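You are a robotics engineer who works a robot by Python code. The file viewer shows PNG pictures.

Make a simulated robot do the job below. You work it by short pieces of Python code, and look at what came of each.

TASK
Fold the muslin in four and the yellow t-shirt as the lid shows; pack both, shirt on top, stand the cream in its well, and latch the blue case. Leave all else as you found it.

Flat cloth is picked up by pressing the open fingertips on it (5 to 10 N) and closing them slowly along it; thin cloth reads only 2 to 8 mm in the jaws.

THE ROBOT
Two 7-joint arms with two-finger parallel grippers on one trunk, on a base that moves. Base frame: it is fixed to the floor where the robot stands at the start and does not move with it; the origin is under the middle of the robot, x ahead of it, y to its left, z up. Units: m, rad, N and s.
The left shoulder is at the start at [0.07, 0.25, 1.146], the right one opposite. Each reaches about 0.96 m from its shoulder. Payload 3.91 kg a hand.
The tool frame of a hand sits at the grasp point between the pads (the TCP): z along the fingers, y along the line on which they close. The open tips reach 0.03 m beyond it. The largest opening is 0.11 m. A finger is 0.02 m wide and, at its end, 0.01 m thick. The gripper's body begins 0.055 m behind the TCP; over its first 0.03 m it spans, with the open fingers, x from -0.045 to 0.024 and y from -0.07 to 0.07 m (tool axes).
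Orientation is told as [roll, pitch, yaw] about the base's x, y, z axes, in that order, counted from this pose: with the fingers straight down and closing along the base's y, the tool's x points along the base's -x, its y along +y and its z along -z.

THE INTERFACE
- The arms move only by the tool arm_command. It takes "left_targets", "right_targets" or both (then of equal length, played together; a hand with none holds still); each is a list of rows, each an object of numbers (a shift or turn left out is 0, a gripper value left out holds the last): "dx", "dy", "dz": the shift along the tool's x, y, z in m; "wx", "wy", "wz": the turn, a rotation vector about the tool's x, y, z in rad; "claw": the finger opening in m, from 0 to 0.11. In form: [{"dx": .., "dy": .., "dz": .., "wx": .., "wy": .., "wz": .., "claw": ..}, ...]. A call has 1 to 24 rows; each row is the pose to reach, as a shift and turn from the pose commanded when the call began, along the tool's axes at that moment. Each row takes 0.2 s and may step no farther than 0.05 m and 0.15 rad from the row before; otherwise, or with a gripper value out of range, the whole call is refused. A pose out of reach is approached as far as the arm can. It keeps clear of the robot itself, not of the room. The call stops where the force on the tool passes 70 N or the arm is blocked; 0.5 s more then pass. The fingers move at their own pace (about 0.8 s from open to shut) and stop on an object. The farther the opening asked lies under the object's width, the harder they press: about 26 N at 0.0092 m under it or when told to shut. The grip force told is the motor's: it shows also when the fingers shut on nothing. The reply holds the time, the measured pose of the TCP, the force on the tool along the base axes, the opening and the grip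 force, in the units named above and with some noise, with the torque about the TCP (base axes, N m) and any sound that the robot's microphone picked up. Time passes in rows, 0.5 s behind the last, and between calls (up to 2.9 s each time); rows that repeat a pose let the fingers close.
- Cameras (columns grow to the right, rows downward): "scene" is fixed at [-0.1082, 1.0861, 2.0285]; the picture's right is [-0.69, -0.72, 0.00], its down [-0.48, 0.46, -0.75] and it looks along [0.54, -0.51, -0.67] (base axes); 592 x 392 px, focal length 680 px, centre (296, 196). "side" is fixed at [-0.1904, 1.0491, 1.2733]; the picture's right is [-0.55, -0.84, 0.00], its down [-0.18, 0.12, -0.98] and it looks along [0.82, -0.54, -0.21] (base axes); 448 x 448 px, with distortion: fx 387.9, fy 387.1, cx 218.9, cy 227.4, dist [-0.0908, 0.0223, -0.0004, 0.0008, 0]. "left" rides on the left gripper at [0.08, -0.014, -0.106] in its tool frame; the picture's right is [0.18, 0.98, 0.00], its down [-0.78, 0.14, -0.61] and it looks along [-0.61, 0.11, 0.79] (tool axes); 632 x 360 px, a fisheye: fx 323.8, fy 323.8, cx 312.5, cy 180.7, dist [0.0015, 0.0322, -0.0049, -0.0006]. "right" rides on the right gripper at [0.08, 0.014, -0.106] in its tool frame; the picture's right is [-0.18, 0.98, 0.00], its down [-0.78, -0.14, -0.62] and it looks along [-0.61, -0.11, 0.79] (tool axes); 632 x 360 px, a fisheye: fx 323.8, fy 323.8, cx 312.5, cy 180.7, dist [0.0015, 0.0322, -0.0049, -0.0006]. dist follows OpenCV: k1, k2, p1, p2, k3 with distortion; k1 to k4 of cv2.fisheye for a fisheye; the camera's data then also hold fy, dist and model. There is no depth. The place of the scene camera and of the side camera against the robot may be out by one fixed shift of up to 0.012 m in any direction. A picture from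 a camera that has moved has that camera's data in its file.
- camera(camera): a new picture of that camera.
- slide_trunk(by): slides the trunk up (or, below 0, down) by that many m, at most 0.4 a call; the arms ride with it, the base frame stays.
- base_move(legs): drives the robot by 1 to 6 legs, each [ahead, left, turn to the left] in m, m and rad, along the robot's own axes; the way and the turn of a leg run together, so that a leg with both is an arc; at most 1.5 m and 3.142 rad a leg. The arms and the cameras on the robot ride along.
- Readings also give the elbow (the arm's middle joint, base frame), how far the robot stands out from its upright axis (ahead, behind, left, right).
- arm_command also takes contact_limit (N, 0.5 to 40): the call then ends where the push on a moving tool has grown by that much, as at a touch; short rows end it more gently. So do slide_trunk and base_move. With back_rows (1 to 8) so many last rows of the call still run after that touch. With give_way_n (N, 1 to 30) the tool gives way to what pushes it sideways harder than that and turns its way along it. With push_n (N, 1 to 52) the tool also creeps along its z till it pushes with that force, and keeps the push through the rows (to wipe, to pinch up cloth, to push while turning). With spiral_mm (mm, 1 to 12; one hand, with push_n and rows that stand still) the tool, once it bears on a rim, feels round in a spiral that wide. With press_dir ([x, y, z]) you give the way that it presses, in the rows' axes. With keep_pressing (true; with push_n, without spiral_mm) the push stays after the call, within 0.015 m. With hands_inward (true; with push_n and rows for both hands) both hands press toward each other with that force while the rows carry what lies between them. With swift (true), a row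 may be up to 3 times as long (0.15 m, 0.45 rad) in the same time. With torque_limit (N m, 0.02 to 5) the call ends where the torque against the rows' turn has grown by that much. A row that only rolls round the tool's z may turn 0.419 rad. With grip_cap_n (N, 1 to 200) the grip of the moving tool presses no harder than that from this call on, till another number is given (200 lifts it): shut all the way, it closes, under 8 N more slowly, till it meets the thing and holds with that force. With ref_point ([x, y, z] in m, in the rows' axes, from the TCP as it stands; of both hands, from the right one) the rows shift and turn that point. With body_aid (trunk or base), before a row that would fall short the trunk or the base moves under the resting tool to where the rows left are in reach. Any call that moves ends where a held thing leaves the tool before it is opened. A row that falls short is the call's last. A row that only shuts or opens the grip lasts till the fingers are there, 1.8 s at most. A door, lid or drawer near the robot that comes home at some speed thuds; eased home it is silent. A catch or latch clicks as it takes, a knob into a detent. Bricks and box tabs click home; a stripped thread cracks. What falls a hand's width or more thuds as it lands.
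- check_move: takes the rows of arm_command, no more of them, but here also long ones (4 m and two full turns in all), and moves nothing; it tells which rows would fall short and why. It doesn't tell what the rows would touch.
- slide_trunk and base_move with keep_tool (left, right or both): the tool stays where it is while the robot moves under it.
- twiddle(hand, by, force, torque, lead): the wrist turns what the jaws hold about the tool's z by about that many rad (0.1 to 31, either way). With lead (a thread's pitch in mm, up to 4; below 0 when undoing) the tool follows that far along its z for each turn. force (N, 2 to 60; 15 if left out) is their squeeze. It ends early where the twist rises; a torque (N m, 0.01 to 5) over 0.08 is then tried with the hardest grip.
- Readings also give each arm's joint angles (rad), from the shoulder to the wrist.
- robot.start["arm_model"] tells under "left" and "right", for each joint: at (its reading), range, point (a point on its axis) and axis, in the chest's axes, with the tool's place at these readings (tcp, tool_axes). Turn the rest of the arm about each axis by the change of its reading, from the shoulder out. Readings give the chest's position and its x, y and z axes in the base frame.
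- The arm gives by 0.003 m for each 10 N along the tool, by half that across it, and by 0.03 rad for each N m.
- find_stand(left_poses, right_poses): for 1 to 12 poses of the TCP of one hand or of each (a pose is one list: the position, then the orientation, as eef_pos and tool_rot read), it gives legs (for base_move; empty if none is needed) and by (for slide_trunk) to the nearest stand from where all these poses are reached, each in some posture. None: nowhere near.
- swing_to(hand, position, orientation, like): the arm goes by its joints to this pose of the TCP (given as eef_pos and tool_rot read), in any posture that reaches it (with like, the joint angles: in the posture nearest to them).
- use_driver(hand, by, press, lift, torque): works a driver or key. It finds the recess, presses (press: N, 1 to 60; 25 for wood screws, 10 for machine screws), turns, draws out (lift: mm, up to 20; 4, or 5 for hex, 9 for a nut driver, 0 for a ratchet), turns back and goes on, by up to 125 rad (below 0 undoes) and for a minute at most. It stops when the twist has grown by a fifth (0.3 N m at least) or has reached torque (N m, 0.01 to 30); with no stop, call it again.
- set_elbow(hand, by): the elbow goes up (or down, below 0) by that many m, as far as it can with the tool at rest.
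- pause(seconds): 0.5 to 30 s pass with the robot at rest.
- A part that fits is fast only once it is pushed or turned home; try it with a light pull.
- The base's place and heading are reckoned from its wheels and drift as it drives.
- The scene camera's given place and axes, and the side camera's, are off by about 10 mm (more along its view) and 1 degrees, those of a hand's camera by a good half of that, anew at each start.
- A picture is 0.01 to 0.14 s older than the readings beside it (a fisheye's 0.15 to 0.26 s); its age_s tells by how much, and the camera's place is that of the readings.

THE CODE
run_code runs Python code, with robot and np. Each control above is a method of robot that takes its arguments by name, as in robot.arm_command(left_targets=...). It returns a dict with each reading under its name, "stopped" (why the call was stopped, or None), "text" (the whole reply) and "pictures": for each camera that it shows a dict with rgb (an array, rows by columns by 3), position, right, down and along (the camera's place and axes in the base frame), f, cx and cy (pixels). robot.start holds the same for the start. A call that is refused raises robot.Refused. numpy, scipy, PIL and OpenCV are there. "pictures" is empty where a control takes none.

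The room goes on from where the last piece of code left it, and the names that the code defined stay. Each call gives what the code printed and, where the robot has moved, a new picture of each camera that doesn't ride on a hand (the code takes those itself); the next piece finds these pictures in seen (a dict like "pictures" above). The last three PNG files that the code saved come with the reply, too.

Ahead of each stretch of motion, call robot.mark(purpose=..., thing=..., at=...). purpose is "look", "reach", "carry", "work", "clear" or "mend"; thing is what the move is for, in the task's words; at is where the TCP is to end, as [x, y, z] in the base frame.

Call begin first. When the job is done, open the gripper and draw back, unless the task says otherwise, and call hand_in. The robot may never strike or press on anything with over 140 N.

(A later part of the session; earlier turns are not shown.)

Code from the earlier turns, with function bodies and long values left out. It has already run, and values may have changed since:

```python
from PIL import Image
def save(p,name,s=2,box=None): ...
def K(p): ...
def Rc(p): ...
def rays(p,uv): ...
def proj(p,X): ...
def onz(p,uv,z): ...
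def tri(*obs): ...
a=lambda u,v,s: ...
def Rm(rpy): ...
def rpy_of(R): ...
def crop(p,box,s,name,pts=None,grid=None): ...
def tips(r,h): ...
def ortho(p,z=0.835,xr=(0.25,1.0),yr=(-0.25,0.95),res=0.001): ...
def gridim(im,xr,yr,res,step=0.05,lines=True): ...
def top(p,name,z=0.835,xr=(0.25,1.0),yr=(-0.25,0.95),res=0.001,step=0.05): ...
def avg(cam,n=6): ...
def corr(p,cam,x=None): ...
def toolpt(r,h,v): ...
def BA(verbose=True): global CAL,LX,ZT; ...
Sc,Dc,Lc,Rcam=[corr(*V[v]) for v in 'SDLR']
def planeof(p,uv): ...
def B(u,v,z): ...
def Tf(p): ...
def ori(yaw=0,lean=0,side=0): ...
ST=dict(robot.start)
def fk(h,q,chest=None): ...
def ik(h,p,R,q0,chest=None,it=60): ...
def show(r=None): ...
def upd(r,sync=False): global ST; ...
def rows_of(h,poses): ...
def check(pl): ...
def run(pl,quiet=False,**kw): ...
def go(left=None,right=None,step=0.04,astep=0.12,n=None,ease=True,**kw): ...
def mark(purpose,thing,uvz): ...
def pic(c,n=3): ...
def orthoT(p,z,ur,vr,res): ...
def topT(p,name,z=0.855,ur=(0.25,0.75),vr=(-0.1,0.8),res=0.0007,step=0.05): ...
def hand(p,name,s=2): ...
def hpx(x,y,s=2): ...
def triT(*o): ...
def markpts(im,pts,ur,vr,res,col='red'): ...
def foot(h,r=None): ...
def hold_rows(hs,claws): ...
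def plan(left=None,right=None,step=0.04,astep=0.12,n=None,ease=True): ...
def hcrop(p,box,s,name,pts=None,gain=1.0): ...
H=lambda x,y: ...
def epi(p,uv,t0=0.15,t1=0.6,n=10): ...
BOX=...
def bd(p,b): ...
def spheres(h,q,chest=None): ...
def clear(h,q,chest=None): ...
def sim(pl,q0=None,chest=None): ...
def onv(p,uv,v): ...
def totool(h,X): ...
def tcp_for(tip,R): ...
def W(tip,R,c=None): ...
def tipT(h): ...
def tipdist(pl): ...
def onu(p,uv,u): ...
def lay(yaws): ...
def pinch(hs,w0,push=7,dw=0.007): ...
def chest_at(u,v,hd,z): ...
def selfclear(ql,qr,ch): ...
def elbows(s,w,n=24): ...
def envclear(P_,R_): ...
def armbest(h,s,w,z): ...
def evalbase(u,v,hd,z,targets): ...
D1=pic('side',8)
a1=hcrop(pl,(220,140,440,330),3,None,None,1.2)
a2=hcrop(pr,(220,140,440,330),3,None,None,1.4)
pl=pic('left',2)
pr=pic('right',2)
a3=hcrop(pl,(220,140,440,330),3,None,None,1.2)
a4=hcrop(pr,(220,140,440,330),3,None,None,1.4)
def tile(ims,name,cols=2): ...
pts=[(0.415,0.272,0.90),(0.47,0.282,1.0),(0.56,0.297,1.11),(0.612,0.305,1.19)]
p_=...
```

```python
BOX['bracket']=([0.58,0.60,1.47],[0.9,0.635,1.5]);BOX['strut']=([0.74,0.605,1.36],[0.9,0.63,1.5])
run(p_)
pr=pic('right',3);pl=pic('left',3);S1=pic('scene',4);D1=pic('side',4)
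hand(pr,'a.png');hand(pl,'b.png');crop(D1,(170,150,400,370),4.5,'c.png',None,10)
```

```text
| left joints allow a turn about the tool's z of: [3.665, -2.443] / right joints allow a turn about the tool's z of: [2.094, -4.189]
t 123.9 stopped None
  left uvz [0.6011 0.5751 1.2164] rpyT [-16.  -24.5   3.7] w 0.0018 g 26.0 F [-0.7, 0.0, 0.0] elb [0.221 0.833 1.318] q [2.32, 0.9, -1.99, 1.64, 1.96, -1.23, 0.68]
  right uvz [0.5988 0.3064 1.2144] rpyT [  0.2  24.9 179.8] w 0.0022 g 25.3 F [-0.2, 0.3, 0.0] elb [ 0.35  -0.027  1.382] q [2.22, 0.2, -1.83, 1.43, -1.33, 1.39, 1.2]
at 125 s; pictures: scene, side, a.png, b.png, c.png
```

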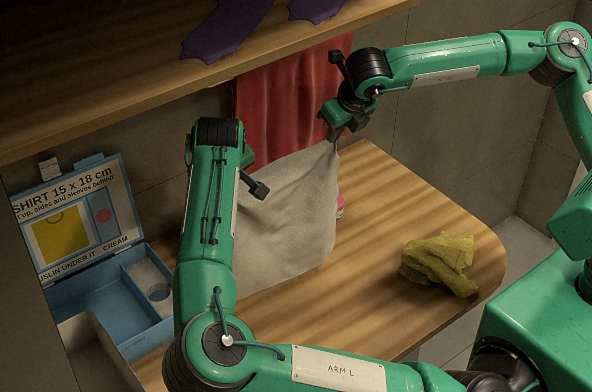

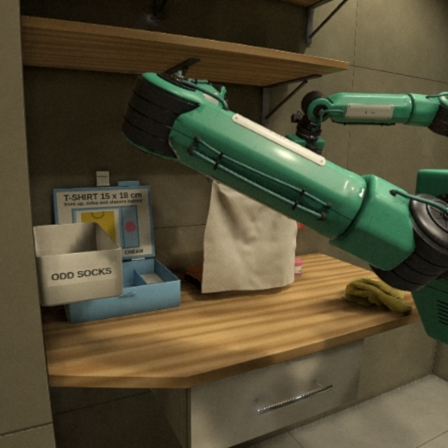

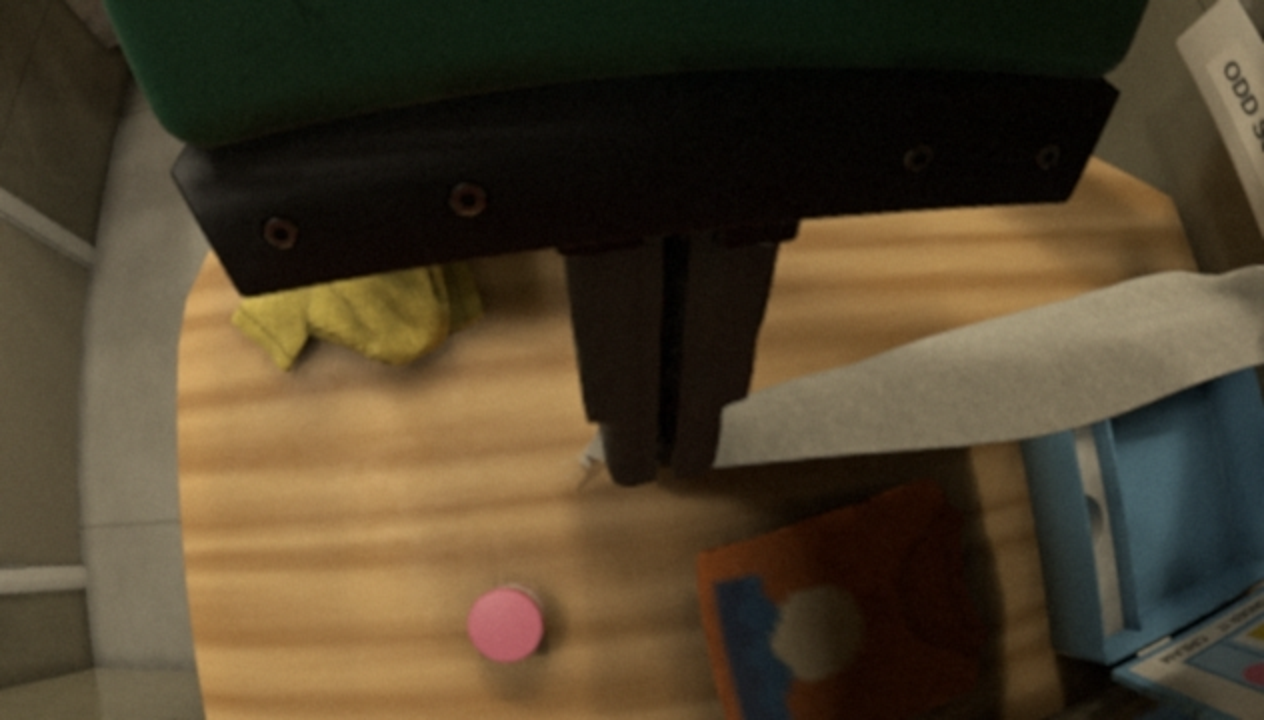

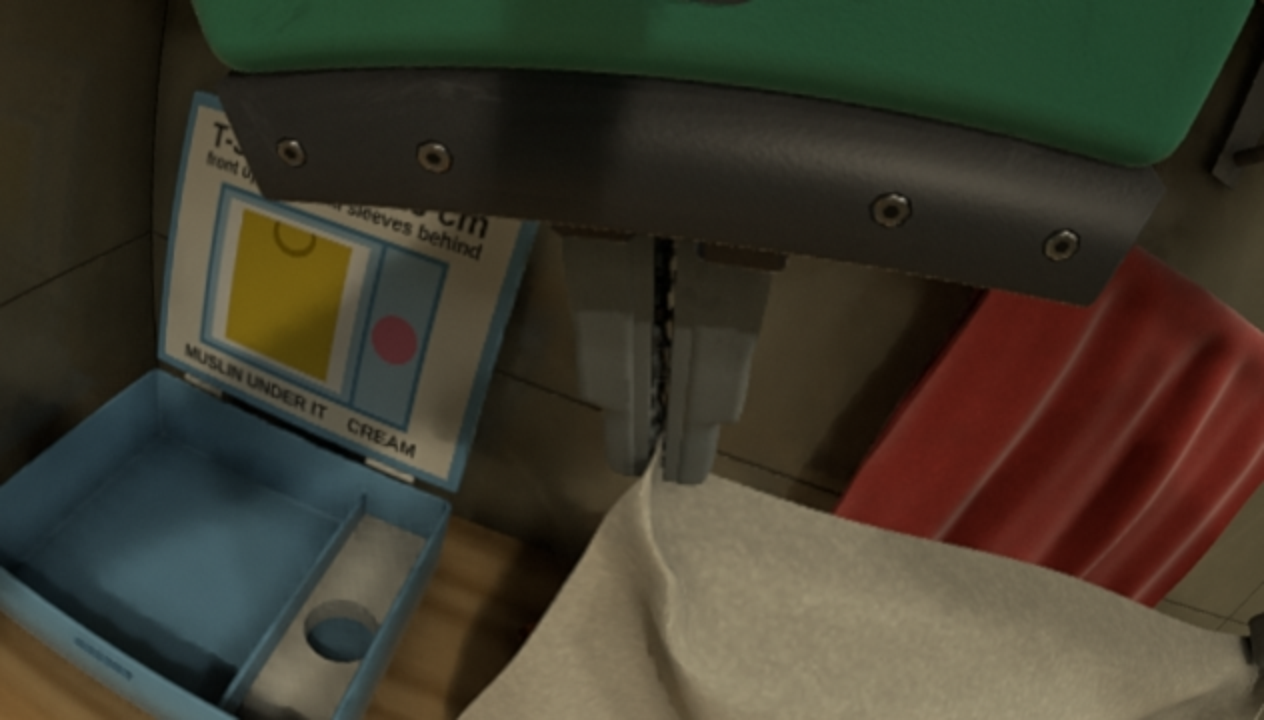

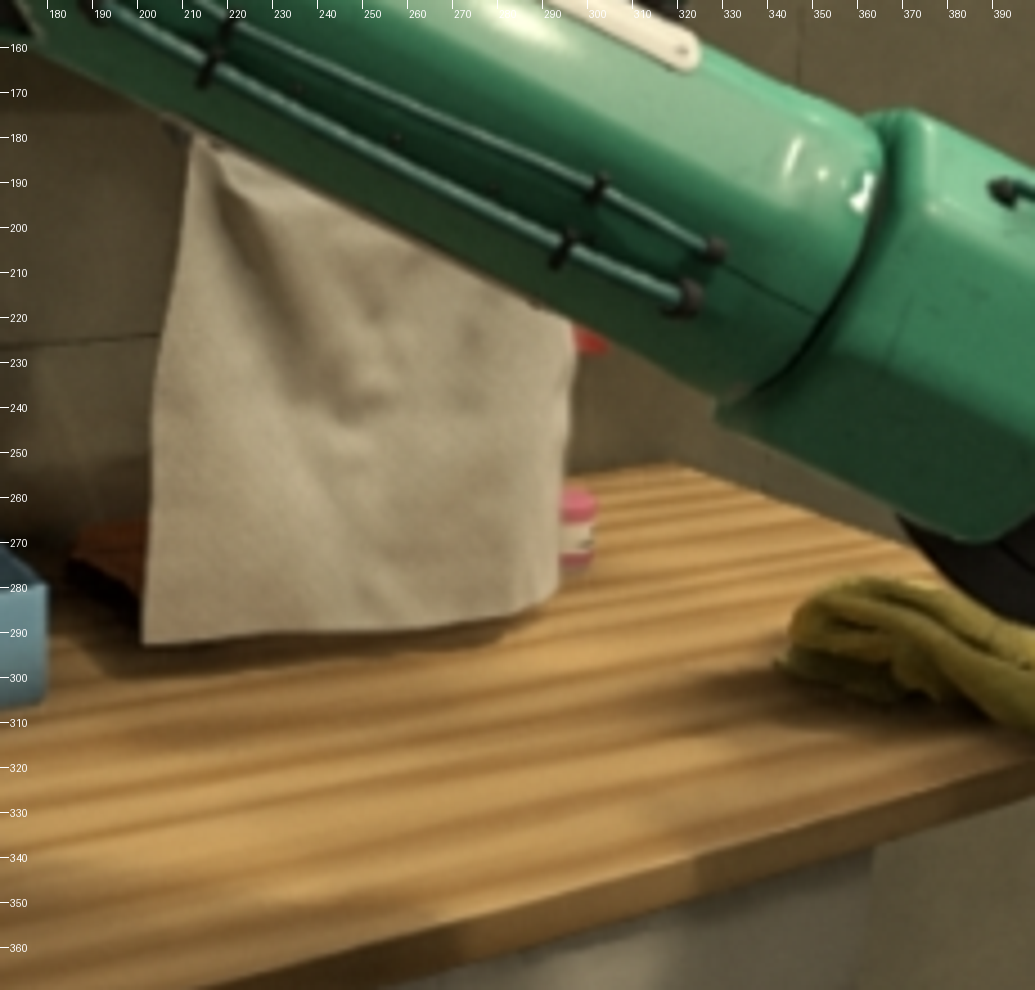

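```python
PL_case=pl
mark('work','muslin',(0.355,0.305,0.97))
pts=[(0.597,0.305,1.165),(0.54,0.305,1.115),(0.44,0.305,1.035),(0.35,0.305,0.94)]
p_=plan(right=[W(p,ori(-180,l),0) for p,l in zip(pts,[22,16,5,-5])],
        left=[W((p[0],p[1]+0.262,p[2]),ori(0,l,s),0) for p,l,s in zip(pts,[22,16,3,-12],[-15,-14,-10,-8])],step=0.028)
c=check(p_);sim(p_)
if 'every row is in reach' in c['text']: run(p_)
pr=pic('right',3);pl=pic('left',3);S1=pic('scene',4);D1=pic('side',4)
ur,vr=(0.30,0.70),(0.18,0.68)
topT(pl,'a.png',0.854,ur,vr,0.0005,0.02);topT(S1,'b.png',0.854,ur,vr,0.0005,0.02);crop(D1,(170,230,400,370),5,'c.png',None,10)
```

```text
check: every row is in reach
left elbow end [0.181 0.887 1.239] q [ 2.18  1.13 -2.25  2.23  1.95 -1.34  0.93] err 0.0 {'wall': (0.049, 'elbow')}
right elbow end [ 0.397 -0.039  1.293] q [ 1.97  0.23 -1.91  2.05 -1.22  1.18  1.67] err 0.0 {'shelf': (0.056, 'wrist')}
  | left joints allow a turn about the tool's z of: [4.014, -2.094] / right joints allow a turn about the tool's z of: [2.094, -4.712]
t 128.3 stopped None
  left uvz [0.3567 0.5704 0.9699] rpyT [-8.  12.2 -0.7] w 0.0018 g 25.9 F [-0.1, -0.6, 0.2] elb [0.179 0.891 1.221] q [2.08, 1.16, -2.12, 2.24, 1.93, -1.39, 0.96]
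  right uvz [0.3515 0.3056 0.9674] rpyT [  0.3  -5.3 179.9] w 0.0022 g 25.7 F [0.1, 0.9, -0.3] elb [ 0.398 -0.038  1.295] q [1.98, 0.22, -1.92, 2.05, -1.22, 1.17, 1.68]
at 128 s; pictures: scene, side, a.png, b.png, c.png
```

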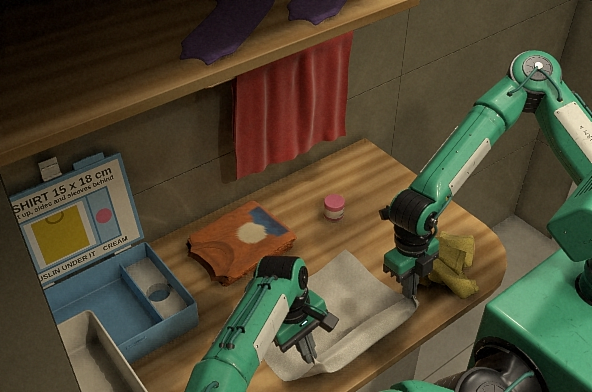

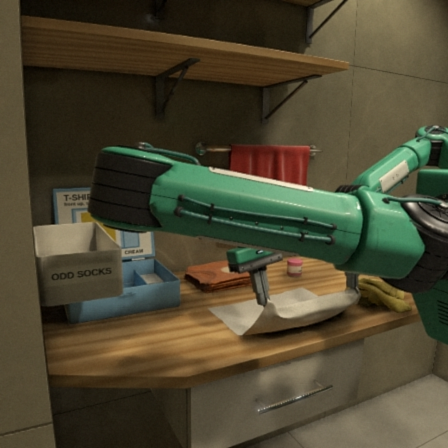

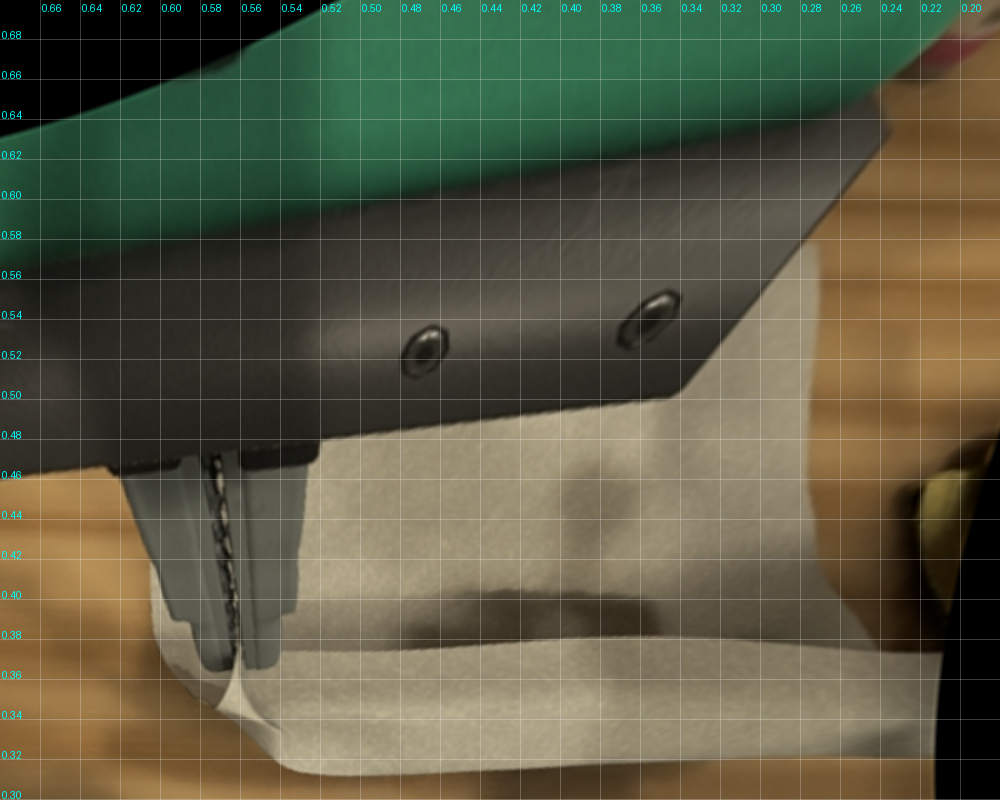

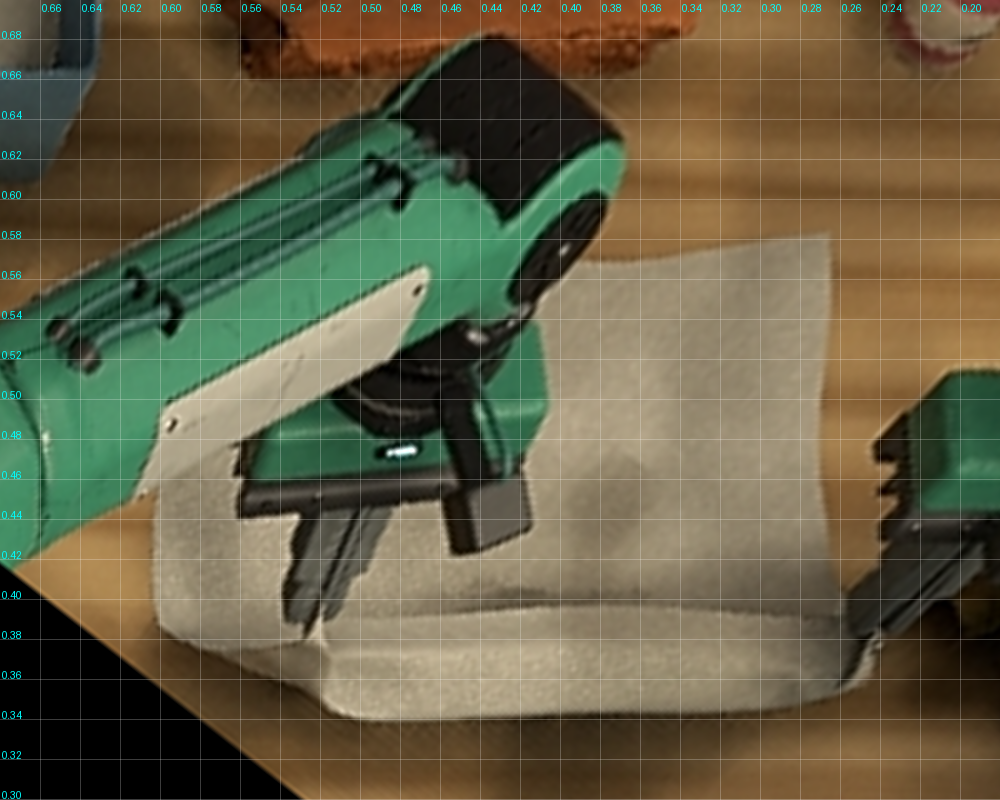

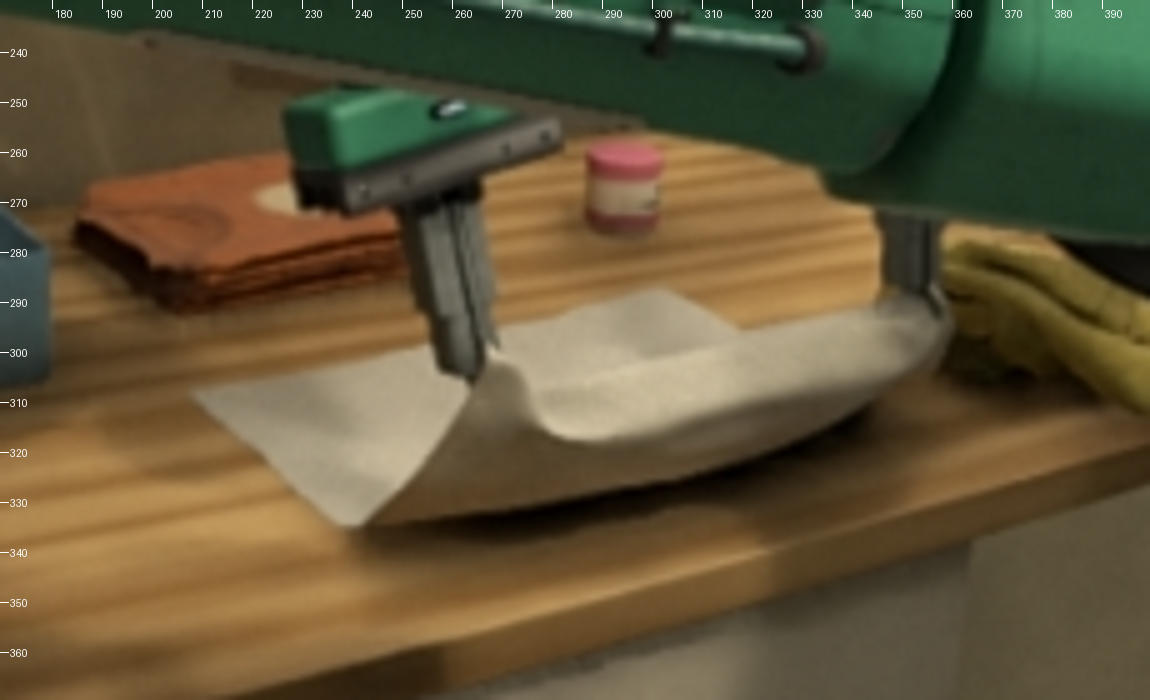

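```python
Bc=Tf(onz(D1,[(207.5,307.5)],0.853))[0];print(Bc,Tf(onz(D1,[(301,287.5)],0.853)))
mark('work','muslin',(0.578,0.322,0.893))
pts=[(0.43,0.312,0.985),(0.52,0.319,0.95),(0.565,0.322,0.89),(0.579,0.322,0.864)]
p_=plan(right=[W(p,ori(-180,l),0) for p,l in zip(pts,[-2,0,0,0])],
        left=[W((p[0]+du,p[1]+0.264,p[2]+0.003),ori(0,l,s),0) for p,du,l,s in zip(pts,[-0.003,-0.01,-0.018,-0.022],[-4,4,8,8],[-12,-18,-22,-22])],step=0.024)
c=check(p_);sim(p_)
```

```text
[0.5634 0.5973 0.853 ] [[0.5773 0.2706 0.853 ]]
check: every row is in reach
left elbow end [0.237 0.867 1.184] q [ 1.79  1.04 -2.07  1.75  1.9  -0.92  0.53] err 0.0 {'bin': (0.029, 'fore'), 'wall': (0.045, 'elbow')}
right elbow end [0.426 0.008 1.208] q [ 1.75  0.11 -2.    1.36 -1.3   1.22  1.17] err 0.0 {}
at 128 s; pictures: scene, side
```

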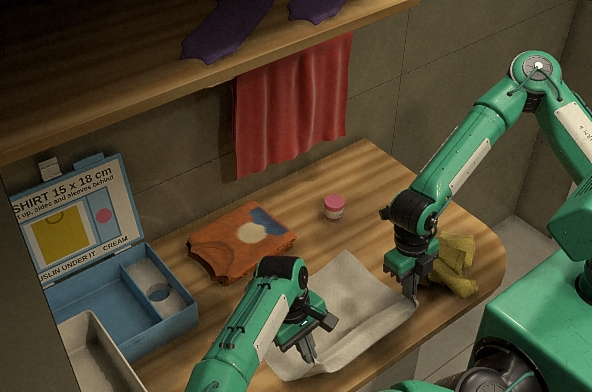

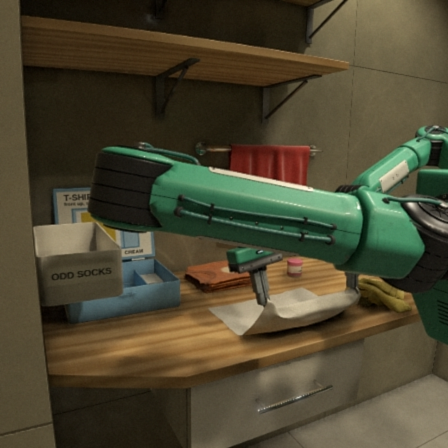

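```python
pts=[(0.43,0.311,0.985),(0.52,0.316,0.95),(0.565,0.318,0.89),(0.579,0.318,0.864)]
p_=plan(right=[W(p,ori(-180,l),0) for p,l in zip(pts,[-2,0,0,0])],
        left=[W((p[0]+du,p[1]+0.263,p[2]+0.003),ori(0,l,s),0) for p,du,l,s in zip(pts,[-0.004,-0.012,-0.02,-0.025],[-4,3,5,5],[-12,-18,-22,-22])],step=0.024)
run(p_)
pr=pic('right',3);pl=pic('left',3);S1=pic('scene',4);D1=pic('side',4)
hand(pr,'a.png');hand(pl,'b.png');topT(S1,'c.png',0.857,ur,vr,0.0005,0.02)
```

```text
| left joints allow a turn about the tool's z of: [3.491, -2.618] / right joints allow a turn about the tool's z of: [1.92, -4.189]
t 131.6 stopped None
  left uvz [0.5516 0.5914 0.8948] rpyT [-21.9  -4.5   1.2] w 0.0018 g 25.5 F [-0.2, -0.8, 0.2] elb [0.243 0.863 1.185] q [1.79, 1.02, -2.05, 1.74, 1.93, -0.97, 0.54]
  right uvz [0.5782 0.3176 0.892 ] rpyT [  0.3  -0.3 179.9] w 0.0022 g 25.5 F [-0.5, 1.2, 0.6] elb [0.425 0.002 1.21 ] q [1.75, 0.12, -2.0, 1.39, -1.3, 1.22, 1.19]
at 132 s; pictures: scene, side, a.png, b.png, c.png
```

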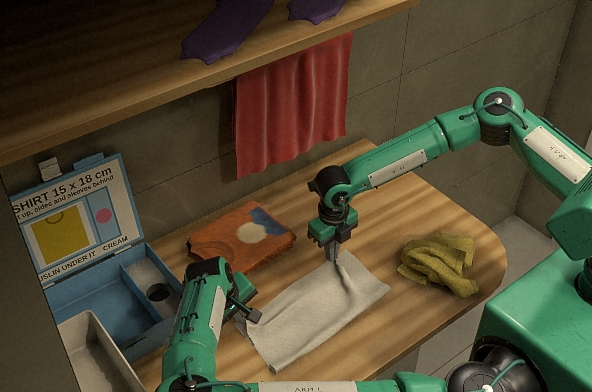

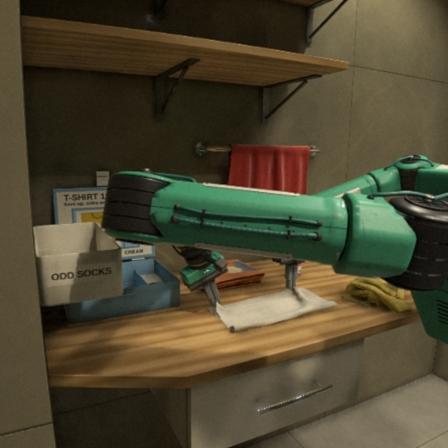

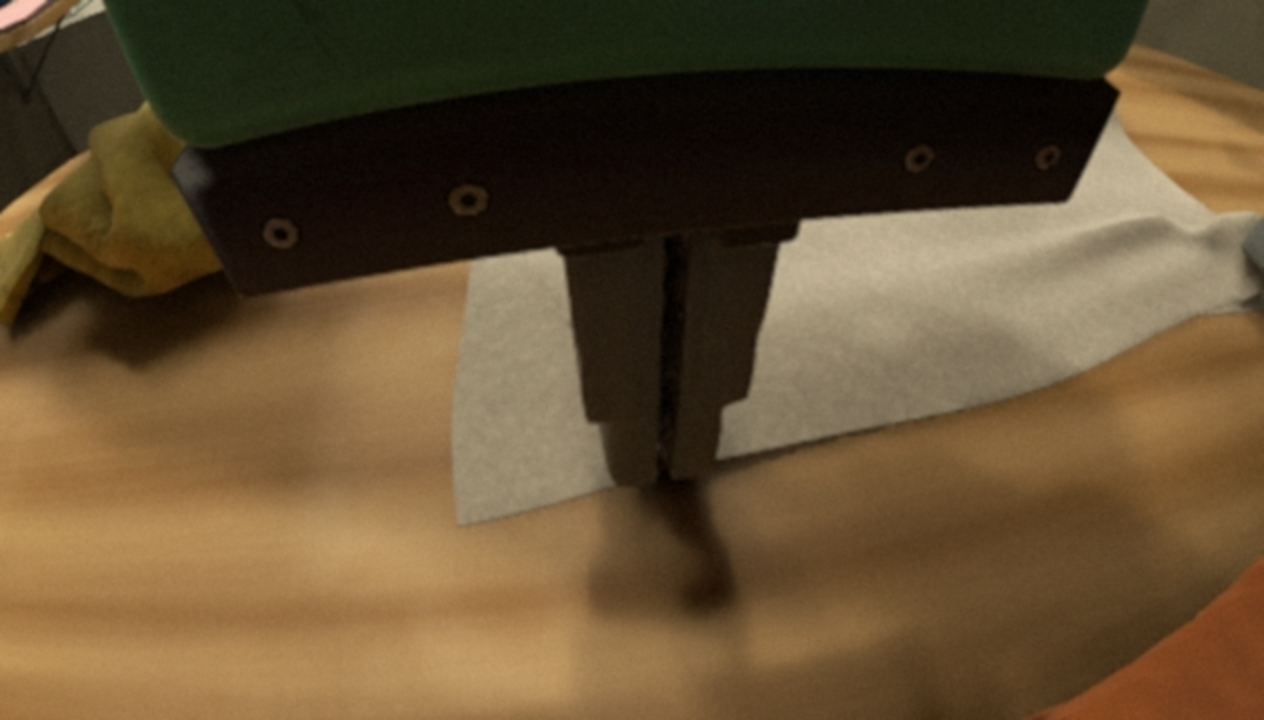

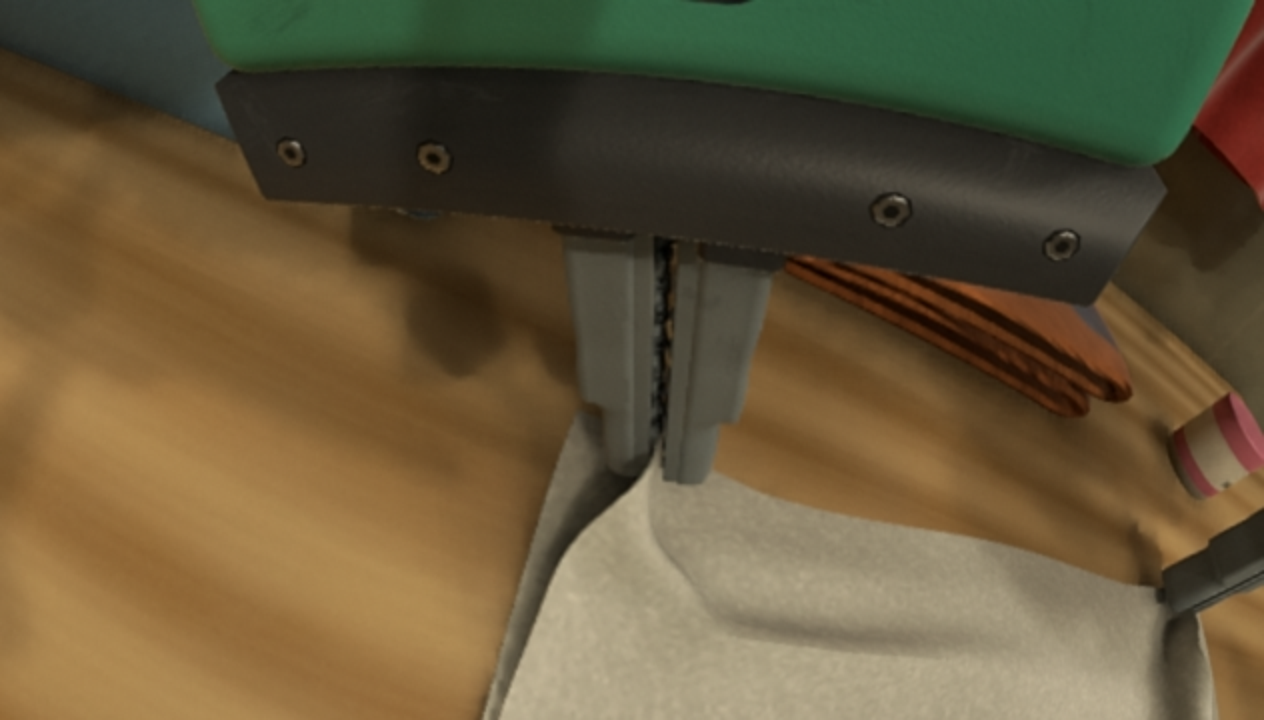

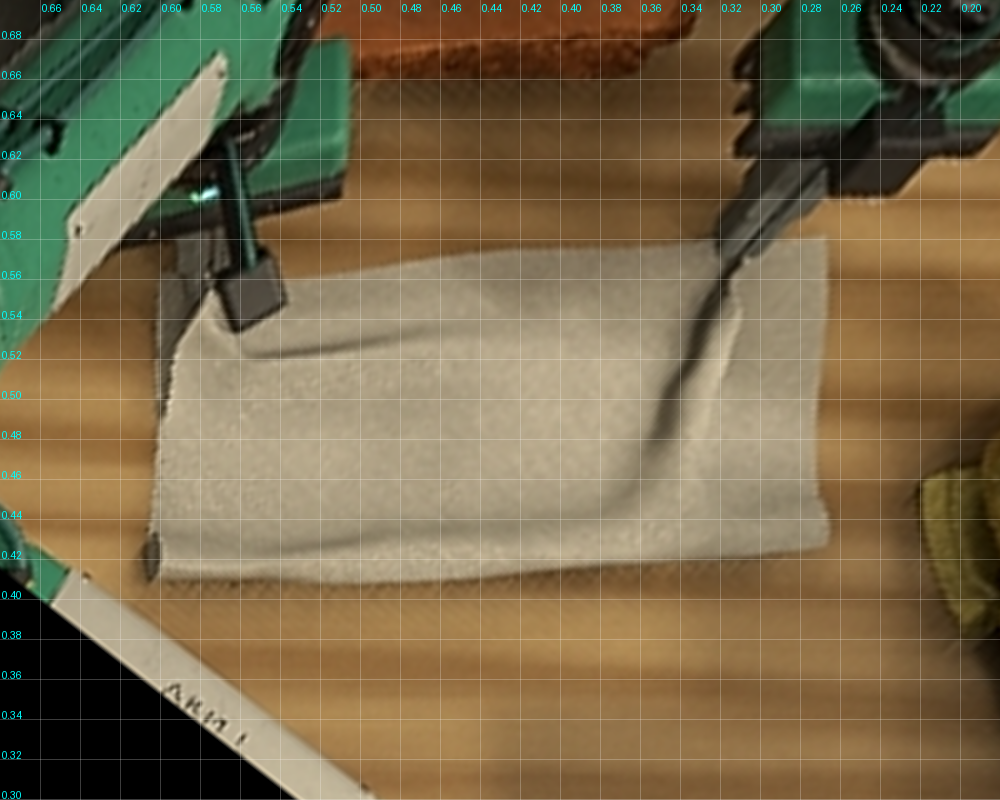

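```python
mark('clear','muslin',(0.575,0.296,0.93))
p_=plan(right=[W((0.579,0.318,0.8585),ori(-180),0.0),W((0.579,0.307,0.858),ori(-180),0.024),W((0.579,0.296,0.858),ori(-180),0.048),W((0.579,0.294,0.862),ori(-180),0.052),W((0.575,0.296,0.90),ori(-180),0.052)],
        left=[W((0.554,0.581,0.864),ori(0,5,-22),0.0),W((0.554,0.583,0.866),ori(0,5,-22),0.016),W((0.553,0.594,0.868),ori(0,5,-22),0.02),W((0.55,0.607,0.874),ori(0,5,-20),0.022),W((0.54,0.605,0.925),ori(0,3,-10),0.03)],step=0.012)
sim(p_);run(p_)
pr=pic('right',3);pl=pic('left',3);S1=pic('scene',4);D1=pic('side',4)
hand(pr,'a.png');hand(pl,'b.png');topT(S1,'c.png',0.857,ur,vr,0.0005,0.02)
```

```text
left elbow end [0.239 0.861 1.221] q [ 1.95  1.01 -2.08  1.79  1.83 -1.19  0.67] err 0.0002 {'bin': (0.026, 'fore')}
right elbow end [ 0.42  -0.021  1.232] q [ 1.81  0.18 -1.98  1.44 -1.28  1.25  1.17] err 0.0002 {}
  | left joints allow a turn about the tool's z of: [3.665, -2.443] / right joints allow a turn about the tool's z of: [1.92, -4.189]
t 134.0 stopped None
  left uvz [0.5393 0.6105 0.955 ] rpyT [-10.1  -2.6   0.6] w 0.0308 g 0.1 F [-0.2, 0.5, 0.2] elb [0.237 0.86  1.225] q [1.97, 1.01, -2.1, 1.79, 1.84, -1.2, 0.67]
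  right uvz [0.574  0.2958 0.9275] rpyT [  0.1  -0.2 179.9] w 0.052 g 0.1 F [-0.3, -0.2, -0.4] elb [ 0.418 -0.024  1.235] q [1.82, 0.19, -1.99, 1.46, -1.27, 1.24, 1.18]
at 134 s; pictures: scene, side, a.png, b.png, c.png
```

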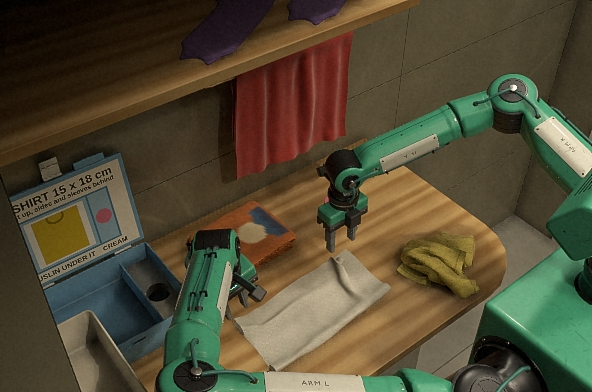

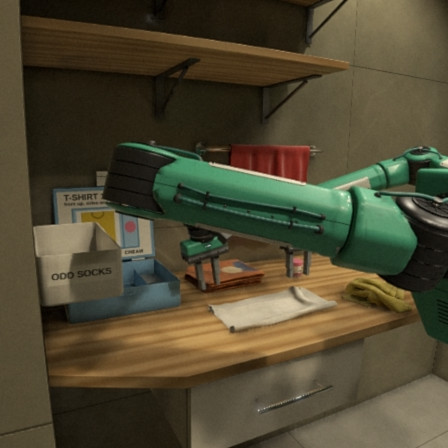

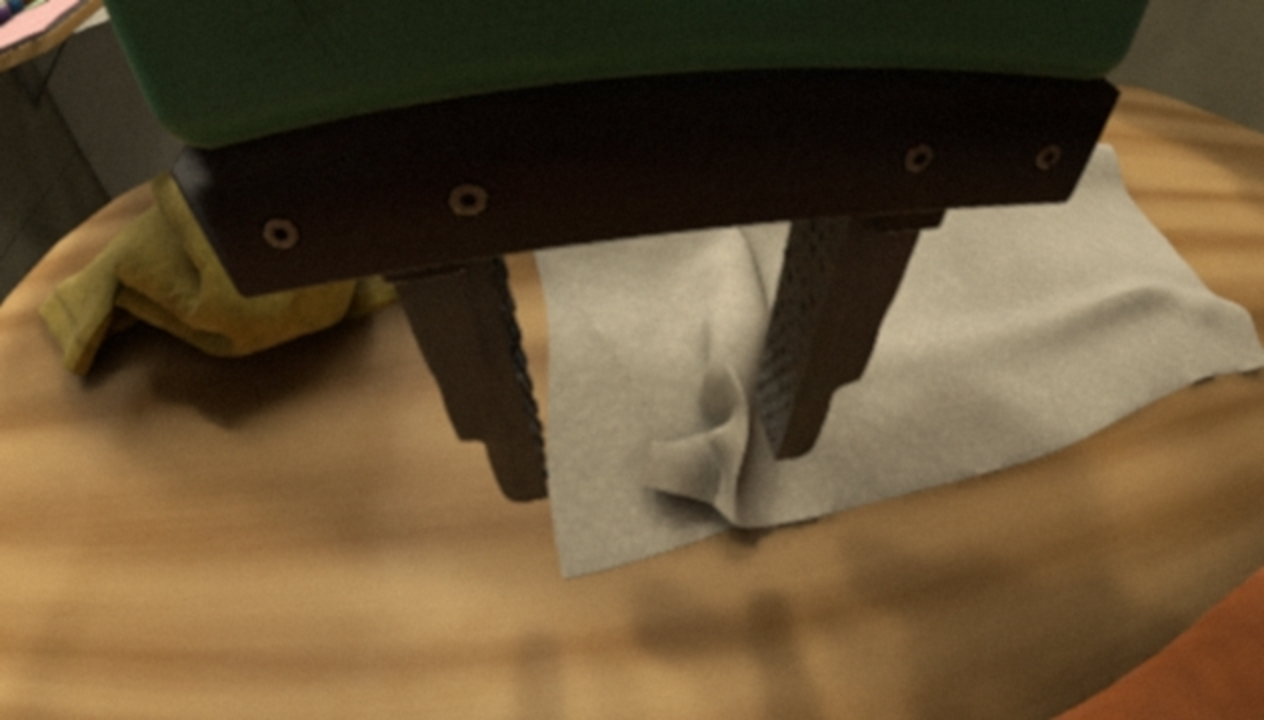

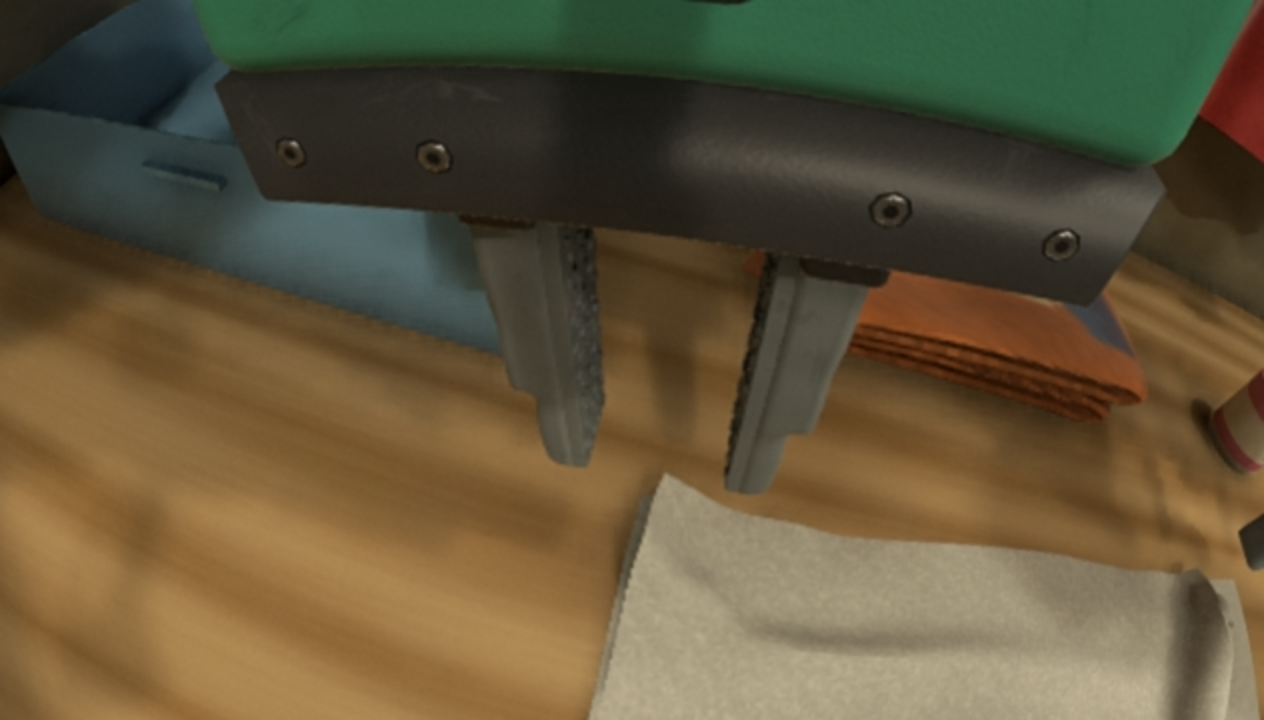

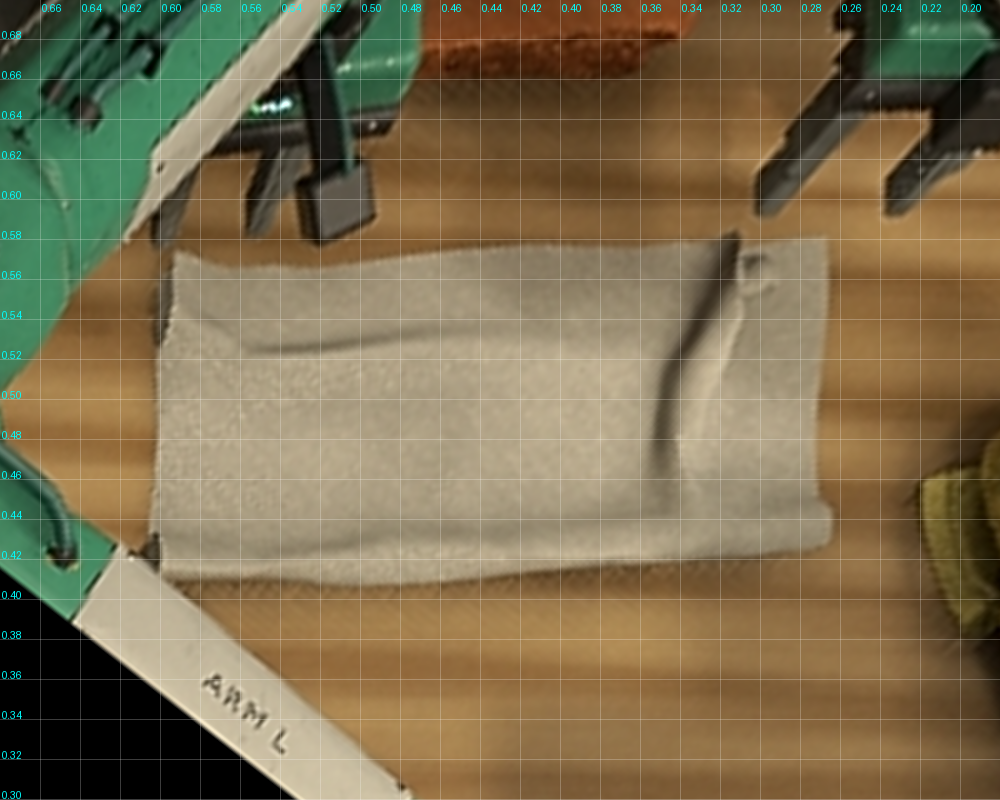

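```python
ur,vr=(0.58,0.92),(0.62,0.98)
tile([topT(PL_case,None,0.9245,ur,vr,0.0005,0.02),topT(PL_case,None,0.855,ur,vr,0.0005,0.02),topT(Sc,None,0.9245,ur,vr,0.0005,0.02),topT(PL_case,None,0.8755,ur,vr,0.0005,0.02)],'a.png')
for k in ['cFRt','cBRt','cFLb','keeper','lidTR','latL','latR','tabL','tabR','pink','cream']: print(k,Tf(LX[k]))
print('lid TL',triT((PL_case,hpx(196,92)),(Dc,(52.8,188.5))),'lid BR',triT((PL_case,hpx(458,490)),(Sc,(143.7,237))))
print('divider',triT((PL_case,hpx(364,496)),(Sc,(119,262.5))))
print('well',triT((PL_case,hpx(341,631)),(Sc,(158,291.7))))
```

```text
cFRt [0.6127 0.6597 0.9252]
cBRt [0.8301 0.6548 0.9238]
cFLb [0.6181 0.9396 0.8513]
keeper [0.6102 0.8004 0.9099]
lidTR [0.8759 0.6528 1.1506]
latL [0.8847 0.8148 1.1984]
latR [0.8824 0.779  1.1977]
tabL [0.8834 0.751  1.1662]
tabR [0.8781 0.6881 1.1671]
pink [0.8548 0.7251 1.0285]
cream [0.6869 0.2132 0.9025]
lid TL (array([0.8751, 0.9405, 1.1527]), [0.0015, 0.0015]) lid BR (array([0.8346, 0.6545, 0.9367]), [0.0014, 0.0014])
divider (array([0.8265, 0.7251, 0.9033]), [0.001, 0.001])
well (array([0.7183, 0.6918, 0.8819]), [0.0001, 0.0001])
at 134 s; pictures: a.png
```

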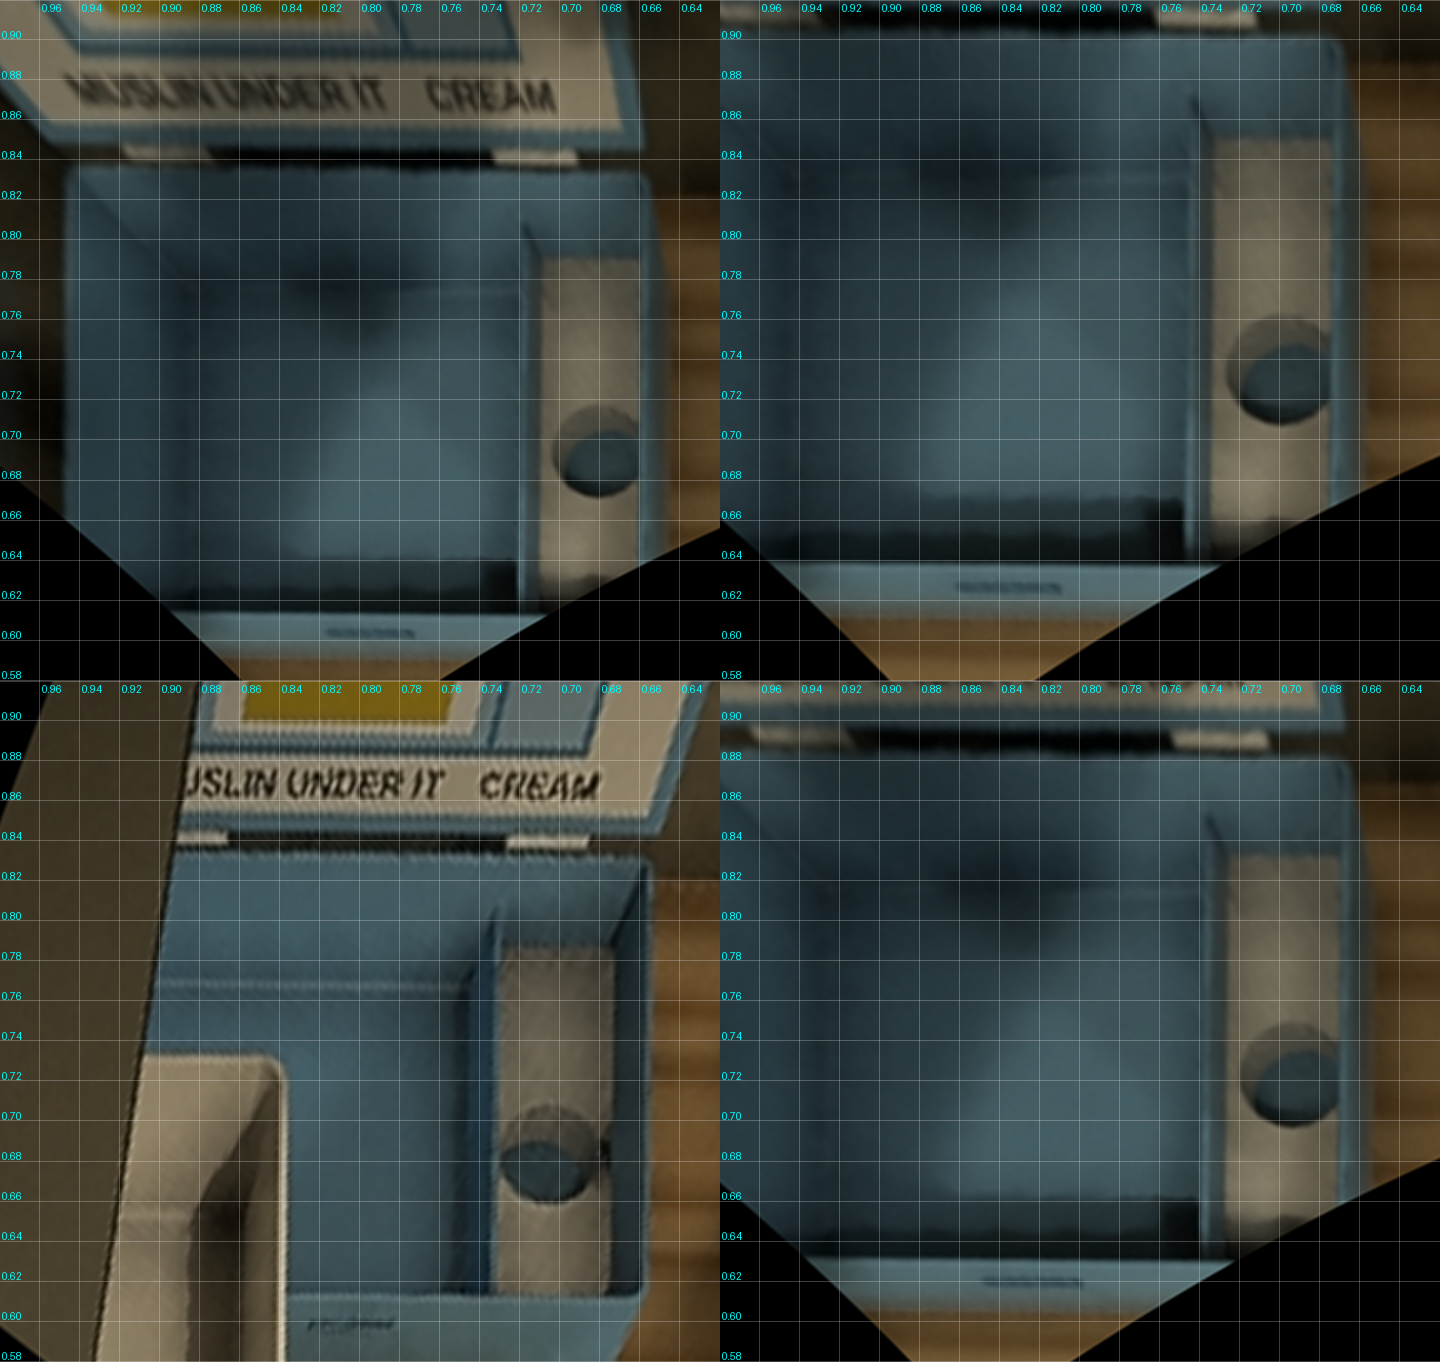

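```python
cp=np.array(ST['chest position']);cR=np.array(ST['chest axes']).T
def chestpts(L_): return [cp+cR@np.array(x) for x in L_]
G=chestpts([(0.15,0.15,0.1),(0.15,-0.15,0.1),(0.15,0.15,-0.3),(0.15,-0.15,-0.3),(0.1,0.15,0.1),(0.1,0.15,-0.3)])
crop(S1,(440,200,592,392),5,'a.png',G,10);crop(D1,(340,130,448,380),4,'b.png',G,10)
print(Tf(cp),ST['stands out'])
```

```text
[-0.0361  0.2795  1.1462] [0.72, 0.29, 0.66, 0.38]
at 134 s; pictures: a.png, b.png
```

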